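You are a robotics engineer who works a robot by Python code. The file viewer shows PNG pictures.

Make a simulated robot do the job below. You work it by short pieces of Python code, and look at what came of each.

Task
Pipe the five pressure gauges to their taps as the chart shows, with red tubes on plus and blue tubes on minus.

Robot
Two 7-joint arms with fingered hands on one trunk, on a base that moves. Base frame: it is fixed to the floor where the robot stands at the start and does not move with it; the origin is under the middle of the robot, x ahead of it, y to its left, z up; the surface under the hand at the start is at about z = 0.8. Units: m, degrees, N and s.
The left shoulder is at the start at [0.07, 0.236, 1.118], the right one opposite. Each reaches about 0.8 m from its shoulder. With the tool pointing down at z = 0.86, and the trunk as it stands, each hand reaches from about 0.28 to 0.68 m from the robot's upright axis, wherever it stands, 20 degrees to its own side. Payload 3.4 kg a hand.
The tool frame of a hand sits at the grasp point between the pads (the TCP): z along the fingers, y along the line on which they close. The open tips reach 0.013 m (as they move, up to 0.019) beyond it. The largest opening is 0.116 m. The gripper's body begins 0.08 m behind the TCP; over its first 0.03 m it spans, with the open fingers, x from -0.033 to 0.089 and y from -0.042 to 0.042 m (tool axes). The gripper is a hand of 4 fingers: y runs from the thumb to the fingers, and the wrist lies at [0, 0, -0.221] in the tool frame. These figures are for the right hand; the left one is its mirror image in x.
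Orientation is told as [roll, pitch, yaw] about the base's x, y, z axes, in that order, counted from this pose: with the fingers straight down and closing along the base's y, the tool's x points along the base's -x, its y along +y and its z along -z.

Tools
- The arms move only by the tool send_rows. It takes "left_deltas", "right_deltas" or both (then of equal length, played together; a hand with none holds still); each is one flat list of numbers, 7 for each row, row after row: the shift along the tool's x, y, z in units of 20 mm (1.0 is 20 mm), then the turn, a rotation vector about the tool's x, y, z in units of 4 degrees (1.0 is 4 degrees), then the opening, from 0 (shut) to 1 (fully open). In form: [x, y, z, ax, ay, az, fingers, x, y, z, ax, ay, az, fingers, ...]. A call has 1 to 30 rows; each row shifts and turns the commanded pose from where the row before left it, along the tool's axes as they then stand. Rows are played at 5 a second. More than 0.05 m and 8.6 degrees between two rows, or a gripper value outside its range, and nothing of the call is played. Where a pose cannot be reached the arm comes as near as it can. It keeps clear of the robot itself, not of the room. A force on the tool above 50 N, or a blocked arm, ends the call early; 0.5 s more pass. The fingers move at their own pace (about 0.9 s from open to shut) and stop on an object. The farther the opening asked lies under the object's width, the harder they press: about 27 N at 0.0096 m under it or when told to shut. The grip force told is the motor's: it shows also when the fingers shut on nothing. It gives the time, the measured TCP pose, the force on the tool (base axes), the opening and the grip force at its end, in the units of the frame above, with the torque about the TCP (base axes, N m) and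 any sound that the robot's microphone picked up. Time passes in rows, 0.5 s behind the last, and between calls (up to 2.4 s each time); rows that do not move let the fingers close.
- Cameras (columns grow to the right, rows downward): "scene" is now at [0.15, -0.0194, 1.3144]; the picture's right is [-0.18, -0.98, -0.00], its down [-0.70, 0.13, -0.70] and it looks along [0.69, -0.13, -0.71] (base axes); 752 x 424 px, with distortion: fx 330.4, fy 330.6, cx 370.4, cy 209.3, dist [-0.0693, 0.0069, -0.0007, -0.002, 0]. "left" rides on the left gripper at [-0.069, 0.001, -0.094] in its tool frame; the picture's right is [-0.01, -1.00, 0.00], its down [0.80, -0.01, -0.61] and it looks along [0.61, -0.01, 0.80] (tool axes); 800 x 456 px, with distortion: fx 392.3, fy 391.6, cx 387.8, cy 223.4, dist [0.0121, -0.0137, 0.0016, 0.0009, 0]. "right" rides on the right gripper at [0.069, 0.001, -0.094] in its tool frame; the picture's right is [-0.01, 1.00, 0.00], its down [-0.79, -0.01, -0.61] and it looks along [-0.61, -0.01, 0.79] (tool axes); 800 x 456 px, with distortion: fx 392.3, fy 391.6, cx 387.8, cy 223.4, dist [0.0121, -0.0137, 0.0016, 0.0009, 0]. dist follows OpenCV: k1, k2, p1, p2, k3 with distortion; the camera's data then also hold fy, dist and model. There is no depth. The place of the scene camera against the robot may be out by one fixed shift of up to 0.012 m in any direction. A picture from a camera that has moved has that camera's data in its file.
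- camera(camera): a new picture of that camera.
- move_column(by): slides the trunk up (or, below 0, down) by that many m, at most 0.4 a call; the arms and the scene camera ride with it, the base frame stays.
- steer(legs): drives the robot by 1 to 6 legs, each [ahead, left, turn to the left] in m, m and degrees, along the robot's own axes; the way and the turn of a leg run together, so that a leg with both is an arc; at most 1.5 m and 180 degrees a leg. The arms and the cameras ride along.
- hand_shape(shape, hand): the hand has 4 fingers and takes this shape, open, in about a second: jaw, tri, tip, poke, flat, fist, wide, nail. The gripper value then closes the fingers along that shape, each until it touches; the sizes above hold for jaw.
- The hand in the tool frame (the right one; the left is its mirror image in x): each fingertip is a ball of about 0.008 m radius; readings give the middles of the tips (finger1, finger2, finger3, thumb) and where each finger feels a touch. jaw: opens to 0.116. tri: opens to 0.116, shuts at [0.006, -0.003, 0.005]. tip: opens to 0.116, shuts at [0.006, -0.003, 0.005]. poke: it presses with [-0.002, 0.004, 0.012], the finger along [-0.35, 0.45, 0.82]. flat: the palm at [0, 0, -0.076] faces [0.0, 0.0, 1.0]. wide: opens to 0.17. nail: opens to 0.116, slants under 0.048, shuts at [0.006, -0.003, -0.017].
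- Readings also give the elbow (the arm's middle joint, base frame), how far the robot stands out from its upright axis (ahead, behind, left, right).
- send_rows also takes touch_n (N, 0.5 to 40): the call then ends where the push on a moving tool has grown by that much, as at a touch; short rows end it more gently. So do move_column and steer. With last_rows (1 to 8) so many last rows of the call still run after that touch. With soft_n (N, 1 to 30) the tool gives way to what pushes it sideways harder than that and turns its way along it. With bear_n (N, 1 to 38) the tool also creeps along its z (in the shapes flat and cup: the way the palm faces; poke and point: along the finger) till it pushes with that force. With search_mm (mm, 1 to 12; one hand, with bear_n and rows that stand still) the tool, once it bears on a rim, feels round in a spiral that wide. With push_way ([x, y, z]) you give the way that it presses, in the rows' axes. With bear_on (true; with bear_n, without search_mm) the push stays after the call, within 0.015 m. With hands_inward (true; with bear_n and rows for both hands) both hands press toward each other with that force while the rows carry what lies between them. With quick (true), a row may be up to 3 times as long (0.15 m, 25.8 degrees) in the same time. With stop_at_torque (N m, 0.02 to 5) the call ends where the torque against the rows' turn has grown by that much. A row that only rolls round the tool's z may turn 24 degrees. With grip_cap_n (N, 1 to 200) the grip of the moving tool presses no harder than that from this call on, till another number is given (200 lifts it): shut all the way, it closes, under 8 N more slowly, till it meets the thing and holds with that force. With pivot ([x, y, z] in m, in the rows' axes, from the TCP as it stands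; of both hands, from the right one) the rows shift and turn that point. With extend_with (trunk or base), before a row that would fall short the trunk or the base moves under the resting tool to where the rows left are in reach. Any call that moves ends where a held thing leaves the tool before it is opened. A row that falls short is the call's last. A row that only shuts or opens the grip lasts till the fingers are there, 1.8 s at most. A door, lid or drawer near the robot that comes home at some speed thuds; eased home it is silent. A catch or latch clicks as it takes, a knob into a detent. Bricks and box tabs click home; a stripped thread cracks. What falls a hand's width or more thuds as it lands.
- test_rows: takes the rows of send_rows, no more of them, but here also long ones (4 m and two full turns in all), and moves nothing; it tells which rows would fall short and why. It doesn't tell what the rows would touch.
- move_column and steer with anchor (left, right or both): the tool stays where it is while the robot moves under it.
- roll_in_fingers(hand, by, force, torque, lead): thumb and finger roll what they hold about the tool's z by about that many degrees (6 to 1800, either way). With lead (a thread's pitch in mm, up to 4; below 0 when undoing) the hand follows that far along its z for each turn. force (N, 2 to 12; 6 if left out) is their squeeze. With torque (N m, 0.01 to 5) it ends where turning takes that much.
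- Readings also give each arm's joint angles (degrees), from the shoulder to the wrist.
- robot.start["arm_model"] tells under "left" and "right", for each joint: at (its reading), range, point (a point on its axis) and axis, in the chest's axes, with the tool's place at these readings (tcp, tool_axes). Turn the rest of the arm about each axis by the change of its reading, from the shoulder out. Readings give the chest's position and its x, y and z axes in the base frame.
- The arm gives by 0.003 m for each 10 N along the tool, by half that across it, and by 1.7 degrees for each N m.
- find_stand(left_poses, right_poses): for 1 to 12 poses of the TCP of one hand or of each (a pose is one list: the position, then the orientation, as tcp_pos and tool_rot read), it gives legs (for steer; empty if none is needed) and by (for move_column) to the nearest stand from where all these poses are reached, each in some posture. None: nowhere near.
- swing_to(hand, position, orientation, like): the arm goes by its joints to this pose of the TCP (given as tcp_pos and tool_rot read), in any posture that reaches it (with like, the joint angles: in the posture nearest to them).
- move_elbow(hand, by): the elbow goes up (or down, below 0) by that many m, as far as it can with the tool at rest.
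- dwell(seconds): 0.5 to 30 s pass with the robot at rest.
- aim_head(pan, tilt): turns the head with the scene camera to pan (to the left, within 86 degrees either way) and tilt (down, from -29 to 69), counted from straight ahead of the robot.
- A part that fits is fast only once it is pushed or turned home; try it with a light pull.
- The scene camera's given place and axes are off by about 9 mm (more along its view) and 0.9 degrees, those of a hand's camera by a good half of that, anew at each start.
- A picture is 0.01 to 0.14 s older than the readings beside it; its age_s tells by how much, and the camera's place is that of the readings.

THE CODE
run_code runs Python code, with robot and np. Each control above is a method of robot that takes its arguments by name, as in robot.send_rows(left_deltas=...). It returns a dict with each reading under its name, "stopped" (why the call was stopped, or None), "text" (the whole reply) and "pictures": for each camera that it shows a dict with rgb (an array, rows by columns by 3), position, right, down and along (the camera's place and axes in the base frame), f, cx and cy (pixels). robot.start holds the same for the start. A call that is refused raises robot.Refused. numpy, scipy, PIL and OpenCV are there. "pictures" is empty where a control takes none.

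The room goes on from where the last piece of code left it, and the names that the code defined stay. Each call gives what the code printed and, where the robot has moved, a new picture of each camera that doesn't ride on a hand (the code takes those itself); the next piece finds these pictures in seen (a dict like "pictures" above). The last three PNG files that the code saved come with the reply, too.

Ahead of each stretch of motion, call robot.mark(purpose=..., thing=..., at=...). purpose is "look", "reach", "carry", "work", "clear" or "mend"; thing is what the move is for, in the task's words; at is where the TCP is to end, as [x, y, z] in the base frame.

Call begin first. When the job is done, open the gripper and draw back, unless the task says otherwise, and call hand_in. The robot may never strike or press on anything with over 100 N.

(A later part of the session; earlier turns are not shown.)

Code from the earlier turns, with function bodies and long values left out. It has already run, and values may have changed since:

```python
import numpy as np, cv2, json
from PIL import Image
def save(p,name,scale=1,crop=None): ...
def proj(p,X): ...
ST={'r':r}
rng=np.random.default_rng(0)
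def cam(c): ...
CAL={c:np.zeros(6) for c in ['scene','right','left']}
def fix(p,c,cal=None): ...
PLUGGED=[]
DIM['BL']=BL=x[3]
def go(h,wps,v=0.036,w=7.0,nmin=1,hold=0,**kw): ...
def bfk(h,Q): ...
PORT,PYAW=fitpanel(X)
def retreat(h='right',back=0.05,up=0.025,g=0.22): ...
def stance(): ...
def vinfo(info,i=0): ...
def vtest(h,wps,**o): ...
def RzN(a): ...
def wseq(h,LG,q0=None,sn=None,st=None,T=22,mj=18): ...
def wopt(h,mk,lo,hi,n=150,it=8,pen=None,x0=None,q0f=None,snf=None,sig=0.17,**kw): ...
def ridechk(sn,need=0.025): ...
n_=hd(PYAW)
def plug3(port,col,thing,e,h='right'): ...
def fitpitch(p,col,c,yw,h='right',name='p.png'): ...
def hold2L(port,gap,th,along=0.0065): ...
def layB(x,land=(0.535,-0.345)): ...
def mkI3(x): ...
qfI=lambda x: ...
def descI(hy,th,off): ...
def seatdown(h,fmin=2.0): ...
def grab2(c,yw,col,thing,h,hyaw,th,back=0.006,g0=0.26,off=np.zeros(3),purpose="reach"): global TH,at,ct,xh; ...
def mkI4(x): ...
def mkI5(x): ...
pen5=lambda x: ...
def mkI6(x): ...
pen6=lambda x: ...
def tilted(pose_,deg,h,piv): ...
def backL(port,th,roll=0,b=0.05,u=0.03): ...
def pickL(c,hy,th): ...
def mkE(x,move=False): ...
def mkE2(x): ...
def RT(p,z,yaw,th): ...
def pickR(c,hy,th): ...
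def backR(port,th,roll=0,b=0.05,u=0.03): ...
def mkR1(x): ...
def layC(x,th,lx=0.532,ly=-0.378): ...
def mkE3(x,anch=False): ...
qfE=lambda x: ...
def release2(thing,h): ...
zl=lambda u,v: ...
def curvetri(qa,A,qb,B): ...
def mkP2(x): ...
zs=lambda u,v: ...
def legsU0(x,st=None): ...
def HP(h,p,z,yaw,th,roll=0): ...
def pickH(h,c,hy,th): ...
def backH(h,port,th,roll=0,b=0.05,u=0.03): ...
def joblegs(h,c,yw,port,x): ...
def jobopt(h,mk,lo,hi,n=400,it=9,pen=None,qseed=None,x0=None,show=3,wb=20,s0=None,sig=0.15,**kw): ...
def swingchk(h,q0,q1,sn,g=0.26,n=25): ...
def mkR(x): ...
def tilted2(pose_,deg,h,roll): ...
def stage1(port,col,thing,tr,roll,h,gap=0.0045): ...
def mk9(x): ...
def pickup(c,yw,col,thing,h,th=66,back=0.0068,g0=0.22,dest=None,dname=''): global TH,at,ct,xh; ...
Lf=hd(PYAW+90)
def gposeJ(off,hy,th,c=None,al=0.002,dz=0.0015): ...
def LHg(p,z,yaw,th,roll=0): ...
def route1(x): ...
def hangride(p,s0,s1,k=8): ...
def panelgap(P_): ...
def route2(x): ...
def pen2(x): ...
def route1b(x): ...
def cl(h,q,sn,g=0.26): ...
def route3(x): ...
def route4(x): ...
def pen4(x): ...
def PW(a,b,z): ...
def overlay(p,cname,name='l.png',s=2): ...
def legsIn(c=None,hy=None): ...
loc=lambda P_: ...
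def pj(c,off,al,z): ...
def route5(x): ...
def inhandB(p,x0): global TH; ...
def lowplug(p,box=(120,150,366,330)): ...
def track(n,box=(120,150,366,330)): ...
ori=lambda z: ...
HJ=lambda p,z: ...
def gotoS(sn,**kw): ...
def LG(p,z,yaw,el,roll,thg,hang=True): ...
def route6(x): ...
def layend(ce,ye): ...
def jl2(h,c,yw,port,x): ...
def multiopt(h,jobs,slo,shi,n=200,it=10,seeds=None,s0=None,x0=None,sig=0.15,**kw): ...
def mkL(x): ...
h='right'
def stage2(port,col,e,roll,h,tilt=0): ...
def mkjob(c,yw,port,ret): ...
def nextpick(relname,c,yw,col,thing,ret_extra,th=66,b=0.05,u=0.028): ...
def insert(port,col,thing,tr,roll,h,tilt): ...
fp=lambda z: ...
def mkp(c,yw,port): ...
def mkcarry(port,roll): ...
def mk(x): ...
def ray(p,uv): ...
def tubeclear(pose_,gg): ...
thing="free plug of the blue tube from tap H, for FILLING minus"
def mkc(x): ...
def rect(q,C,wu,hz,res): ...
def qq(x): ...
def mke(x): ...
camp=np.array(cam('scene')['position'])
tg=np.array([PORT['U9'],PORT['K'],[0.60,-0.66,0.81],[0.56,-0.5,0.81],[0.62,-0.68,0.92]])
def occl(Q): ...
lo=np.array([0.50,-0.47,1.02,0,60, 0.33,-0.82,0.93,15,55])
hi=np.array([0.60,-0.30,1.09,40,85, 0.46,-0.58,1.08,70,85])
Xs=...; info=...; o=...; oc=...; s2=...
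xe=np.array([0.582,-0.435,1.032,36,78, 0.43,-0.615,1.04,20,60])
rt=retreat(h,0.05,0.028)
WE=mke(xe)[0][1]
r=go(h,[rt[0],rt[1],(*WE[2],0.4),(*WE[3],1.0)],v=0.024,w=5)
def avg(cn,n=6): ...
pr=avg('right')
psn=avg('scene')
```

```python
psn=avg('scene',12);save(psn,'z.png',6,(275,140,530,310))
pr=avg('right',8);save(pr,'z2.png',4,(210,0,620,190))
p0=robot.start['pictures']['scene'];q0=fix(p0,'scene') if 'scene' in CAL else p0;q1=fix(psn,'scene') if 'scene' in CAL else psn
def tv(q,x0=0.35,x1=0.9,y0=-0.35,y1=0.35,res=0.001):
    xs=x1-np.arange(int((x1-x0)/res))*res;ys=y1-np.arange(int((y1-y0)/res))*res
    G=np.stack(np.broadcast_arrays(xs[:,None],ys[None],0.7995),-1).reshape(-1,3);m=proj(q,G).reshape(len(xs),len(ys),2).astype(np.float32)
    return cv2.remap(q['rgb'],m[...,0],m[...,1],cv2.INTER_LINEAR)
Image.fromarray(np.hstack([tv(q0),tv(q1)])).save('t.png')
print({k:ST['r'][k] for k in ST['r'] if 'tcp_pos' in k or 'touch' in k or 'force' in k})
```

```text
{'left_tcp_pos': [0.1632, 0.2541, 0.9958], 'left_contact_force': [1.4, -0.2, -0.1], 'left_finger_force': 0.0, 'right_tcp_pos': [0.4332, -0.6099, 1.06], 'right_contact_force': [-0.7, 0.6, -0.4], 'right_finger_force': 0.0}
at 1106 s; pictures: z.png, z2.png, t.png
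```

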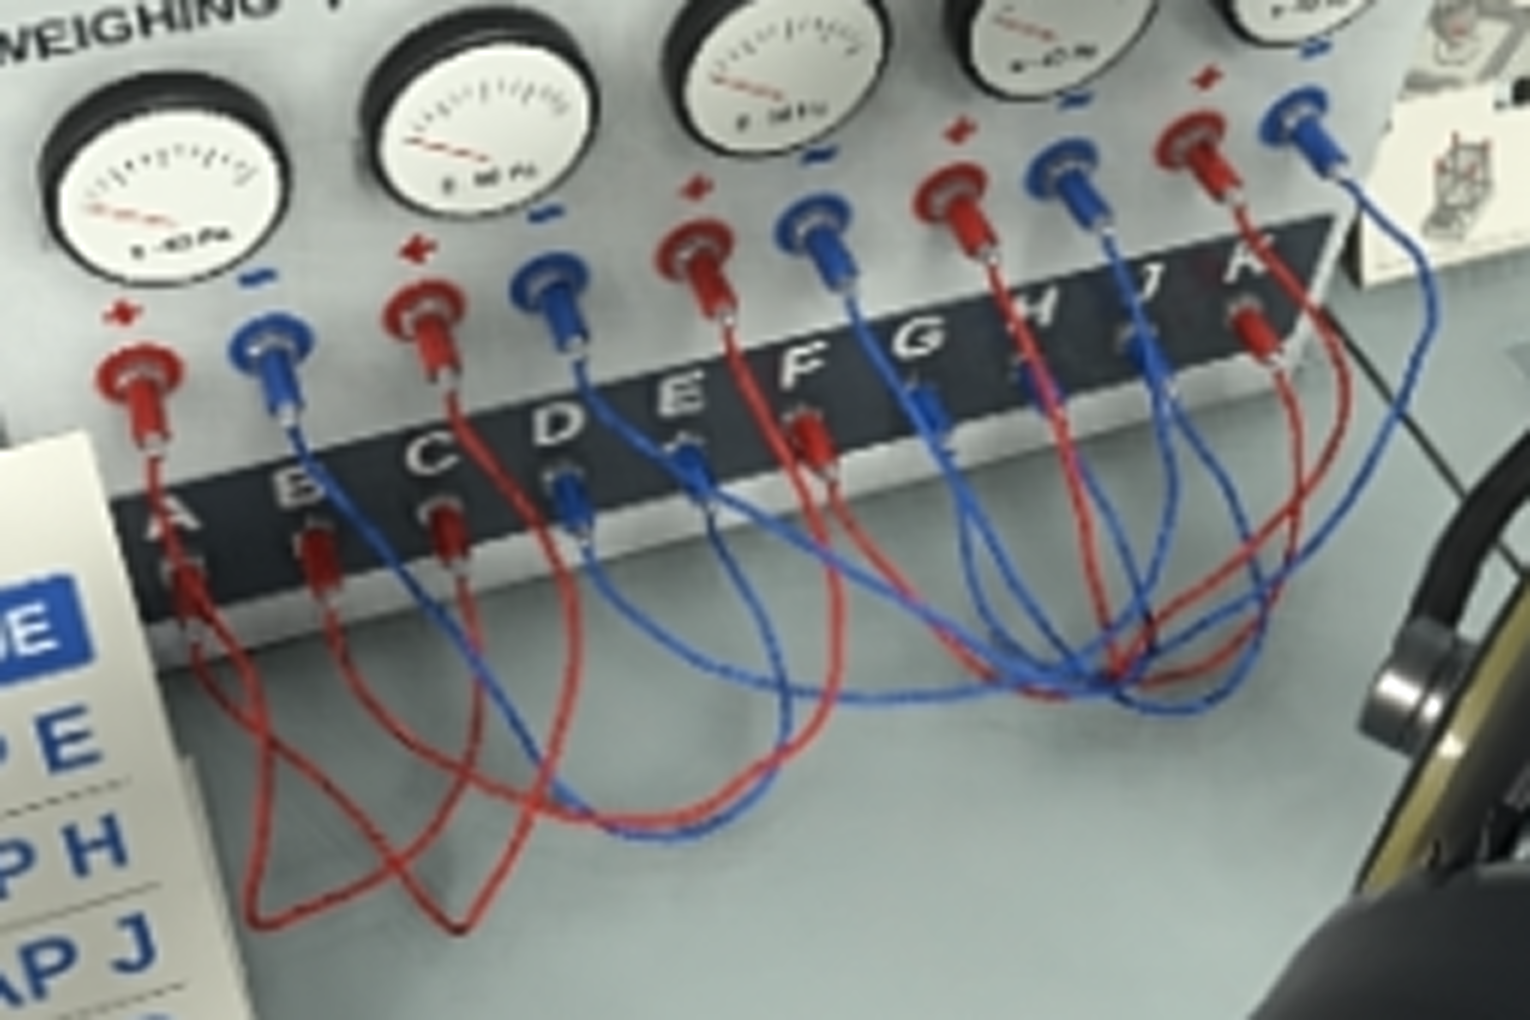

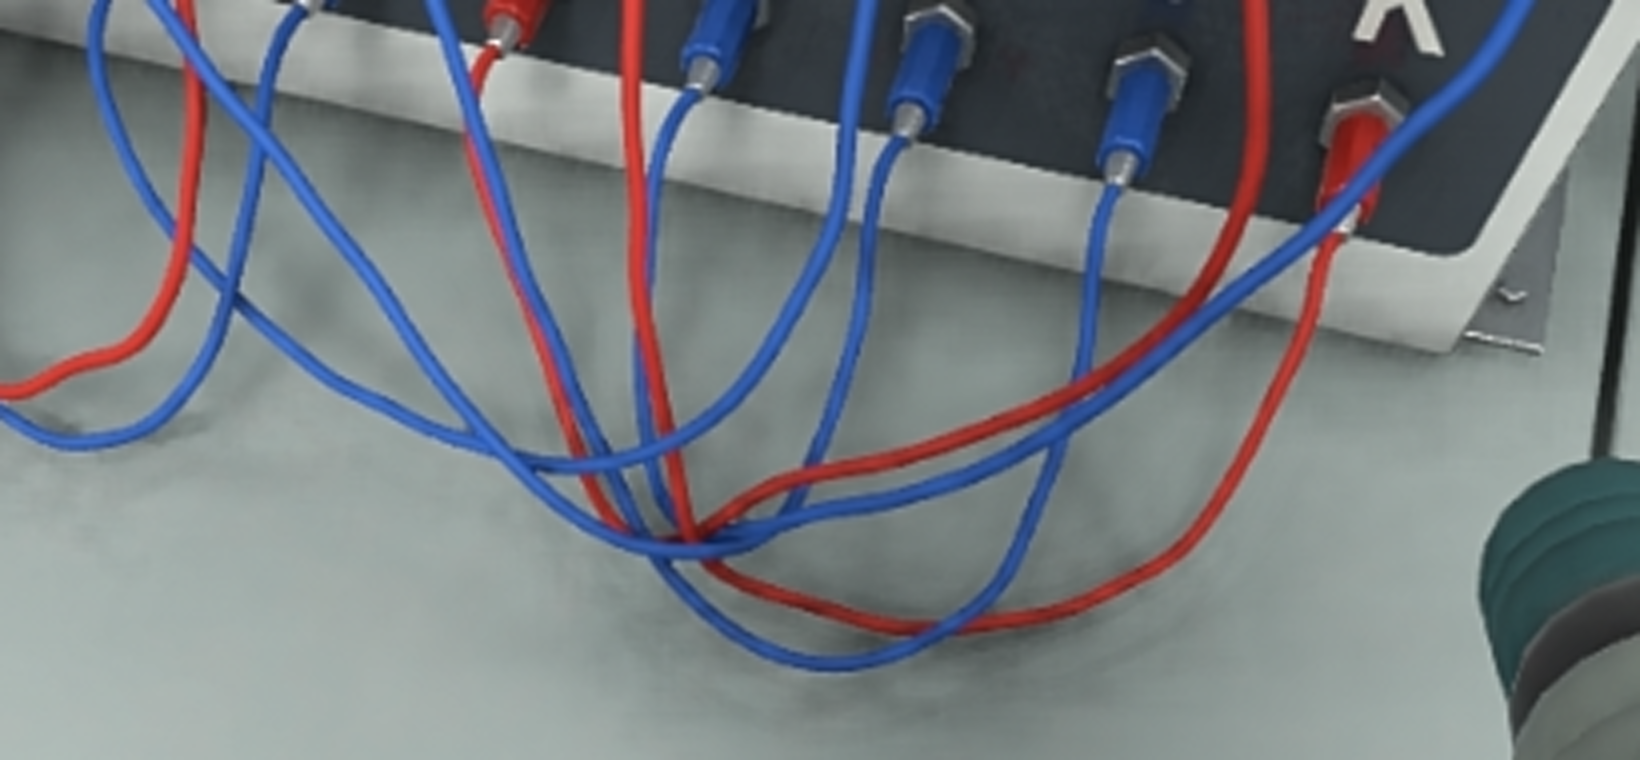

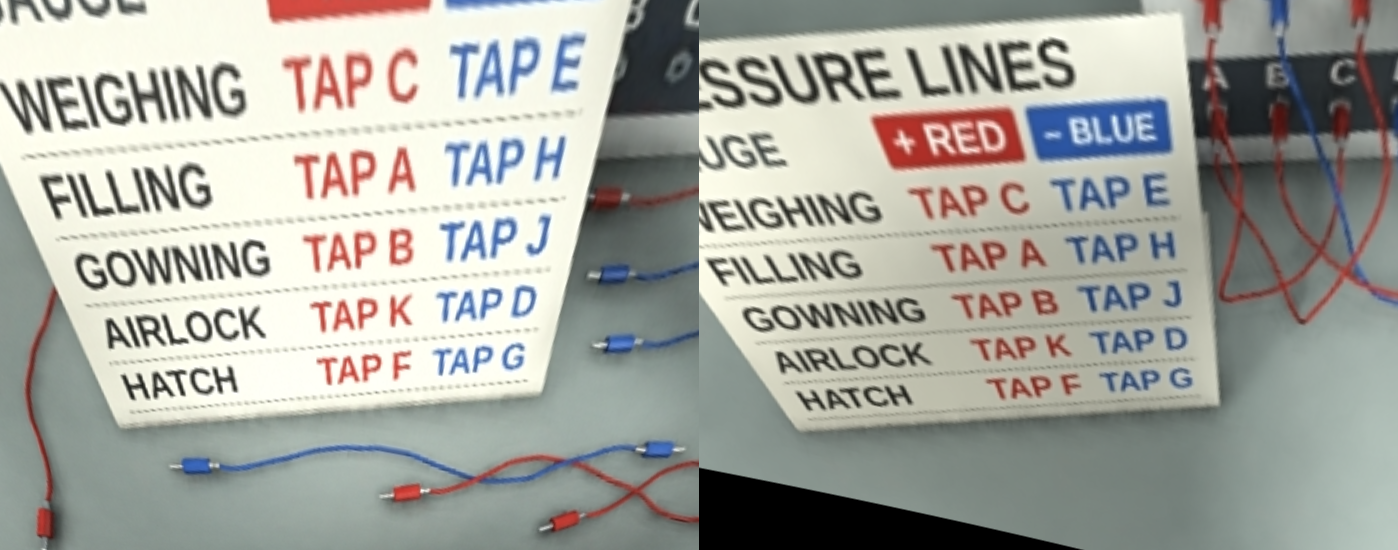

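```python
q=fix(psn,'scene') if 'scene' in CAL else psn
# strips in the level plane of each row of ports: out from the panel (down) against along the panel
def strip(q,names):
    out=[]
    for k in names:
        us=(40-np.arange(80)-.5)*0.0005;ds=(np.arange(160)-40)*0.0005
        m=proj(q,(PORT[k]+us[None,:,None]*Lf-ds[:,None,None]*n_).reshape(-1,3)).reshape(160,80,2).astype(np.float32)
        im=cv2.remap(q['rgb'],m[...,0],m[...,1],cv2.INTER_CUBIC);im=cv2.resize(im,None,fx=2,fy=2,interpolation=cv2.INTER_CUBIC)
        y=int((40+2*BL/0.0005)*2);im[y,:30]=(255,255,0);im[y,-30:]=(255,255,0);im[80,:30]=(0,255,0);im[80,-30:]=(0,255,0);out.append(im)
    return np.hstack(out)
Image.fromarray(np.vstack([strip(q,['U%d'%i for i in range(10)]),strip(q,list('ABCDEFGHJK'))])).save('z.png');print(BL)
```

```text
0.012679694736373827
at 1106 s; pictures: z.png
```

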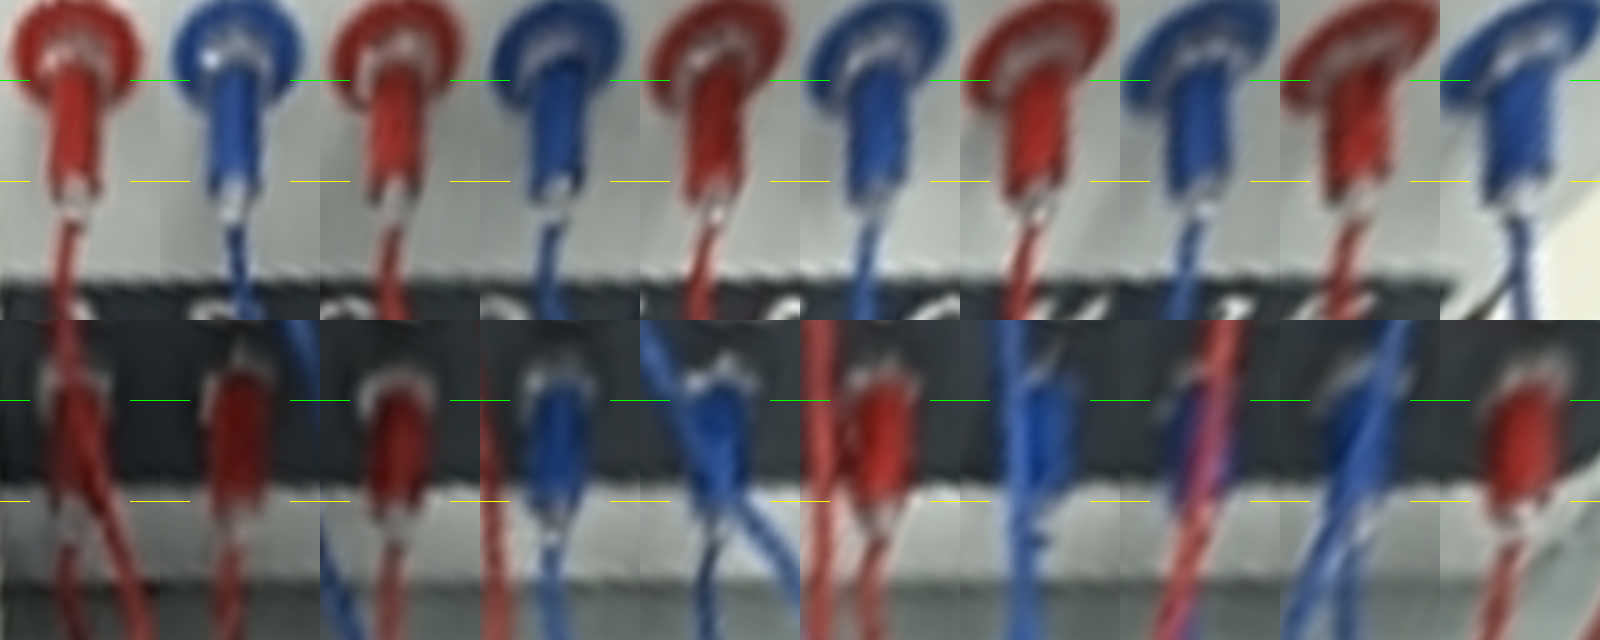

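Request:
hand_in()

```text
Handed in.
```

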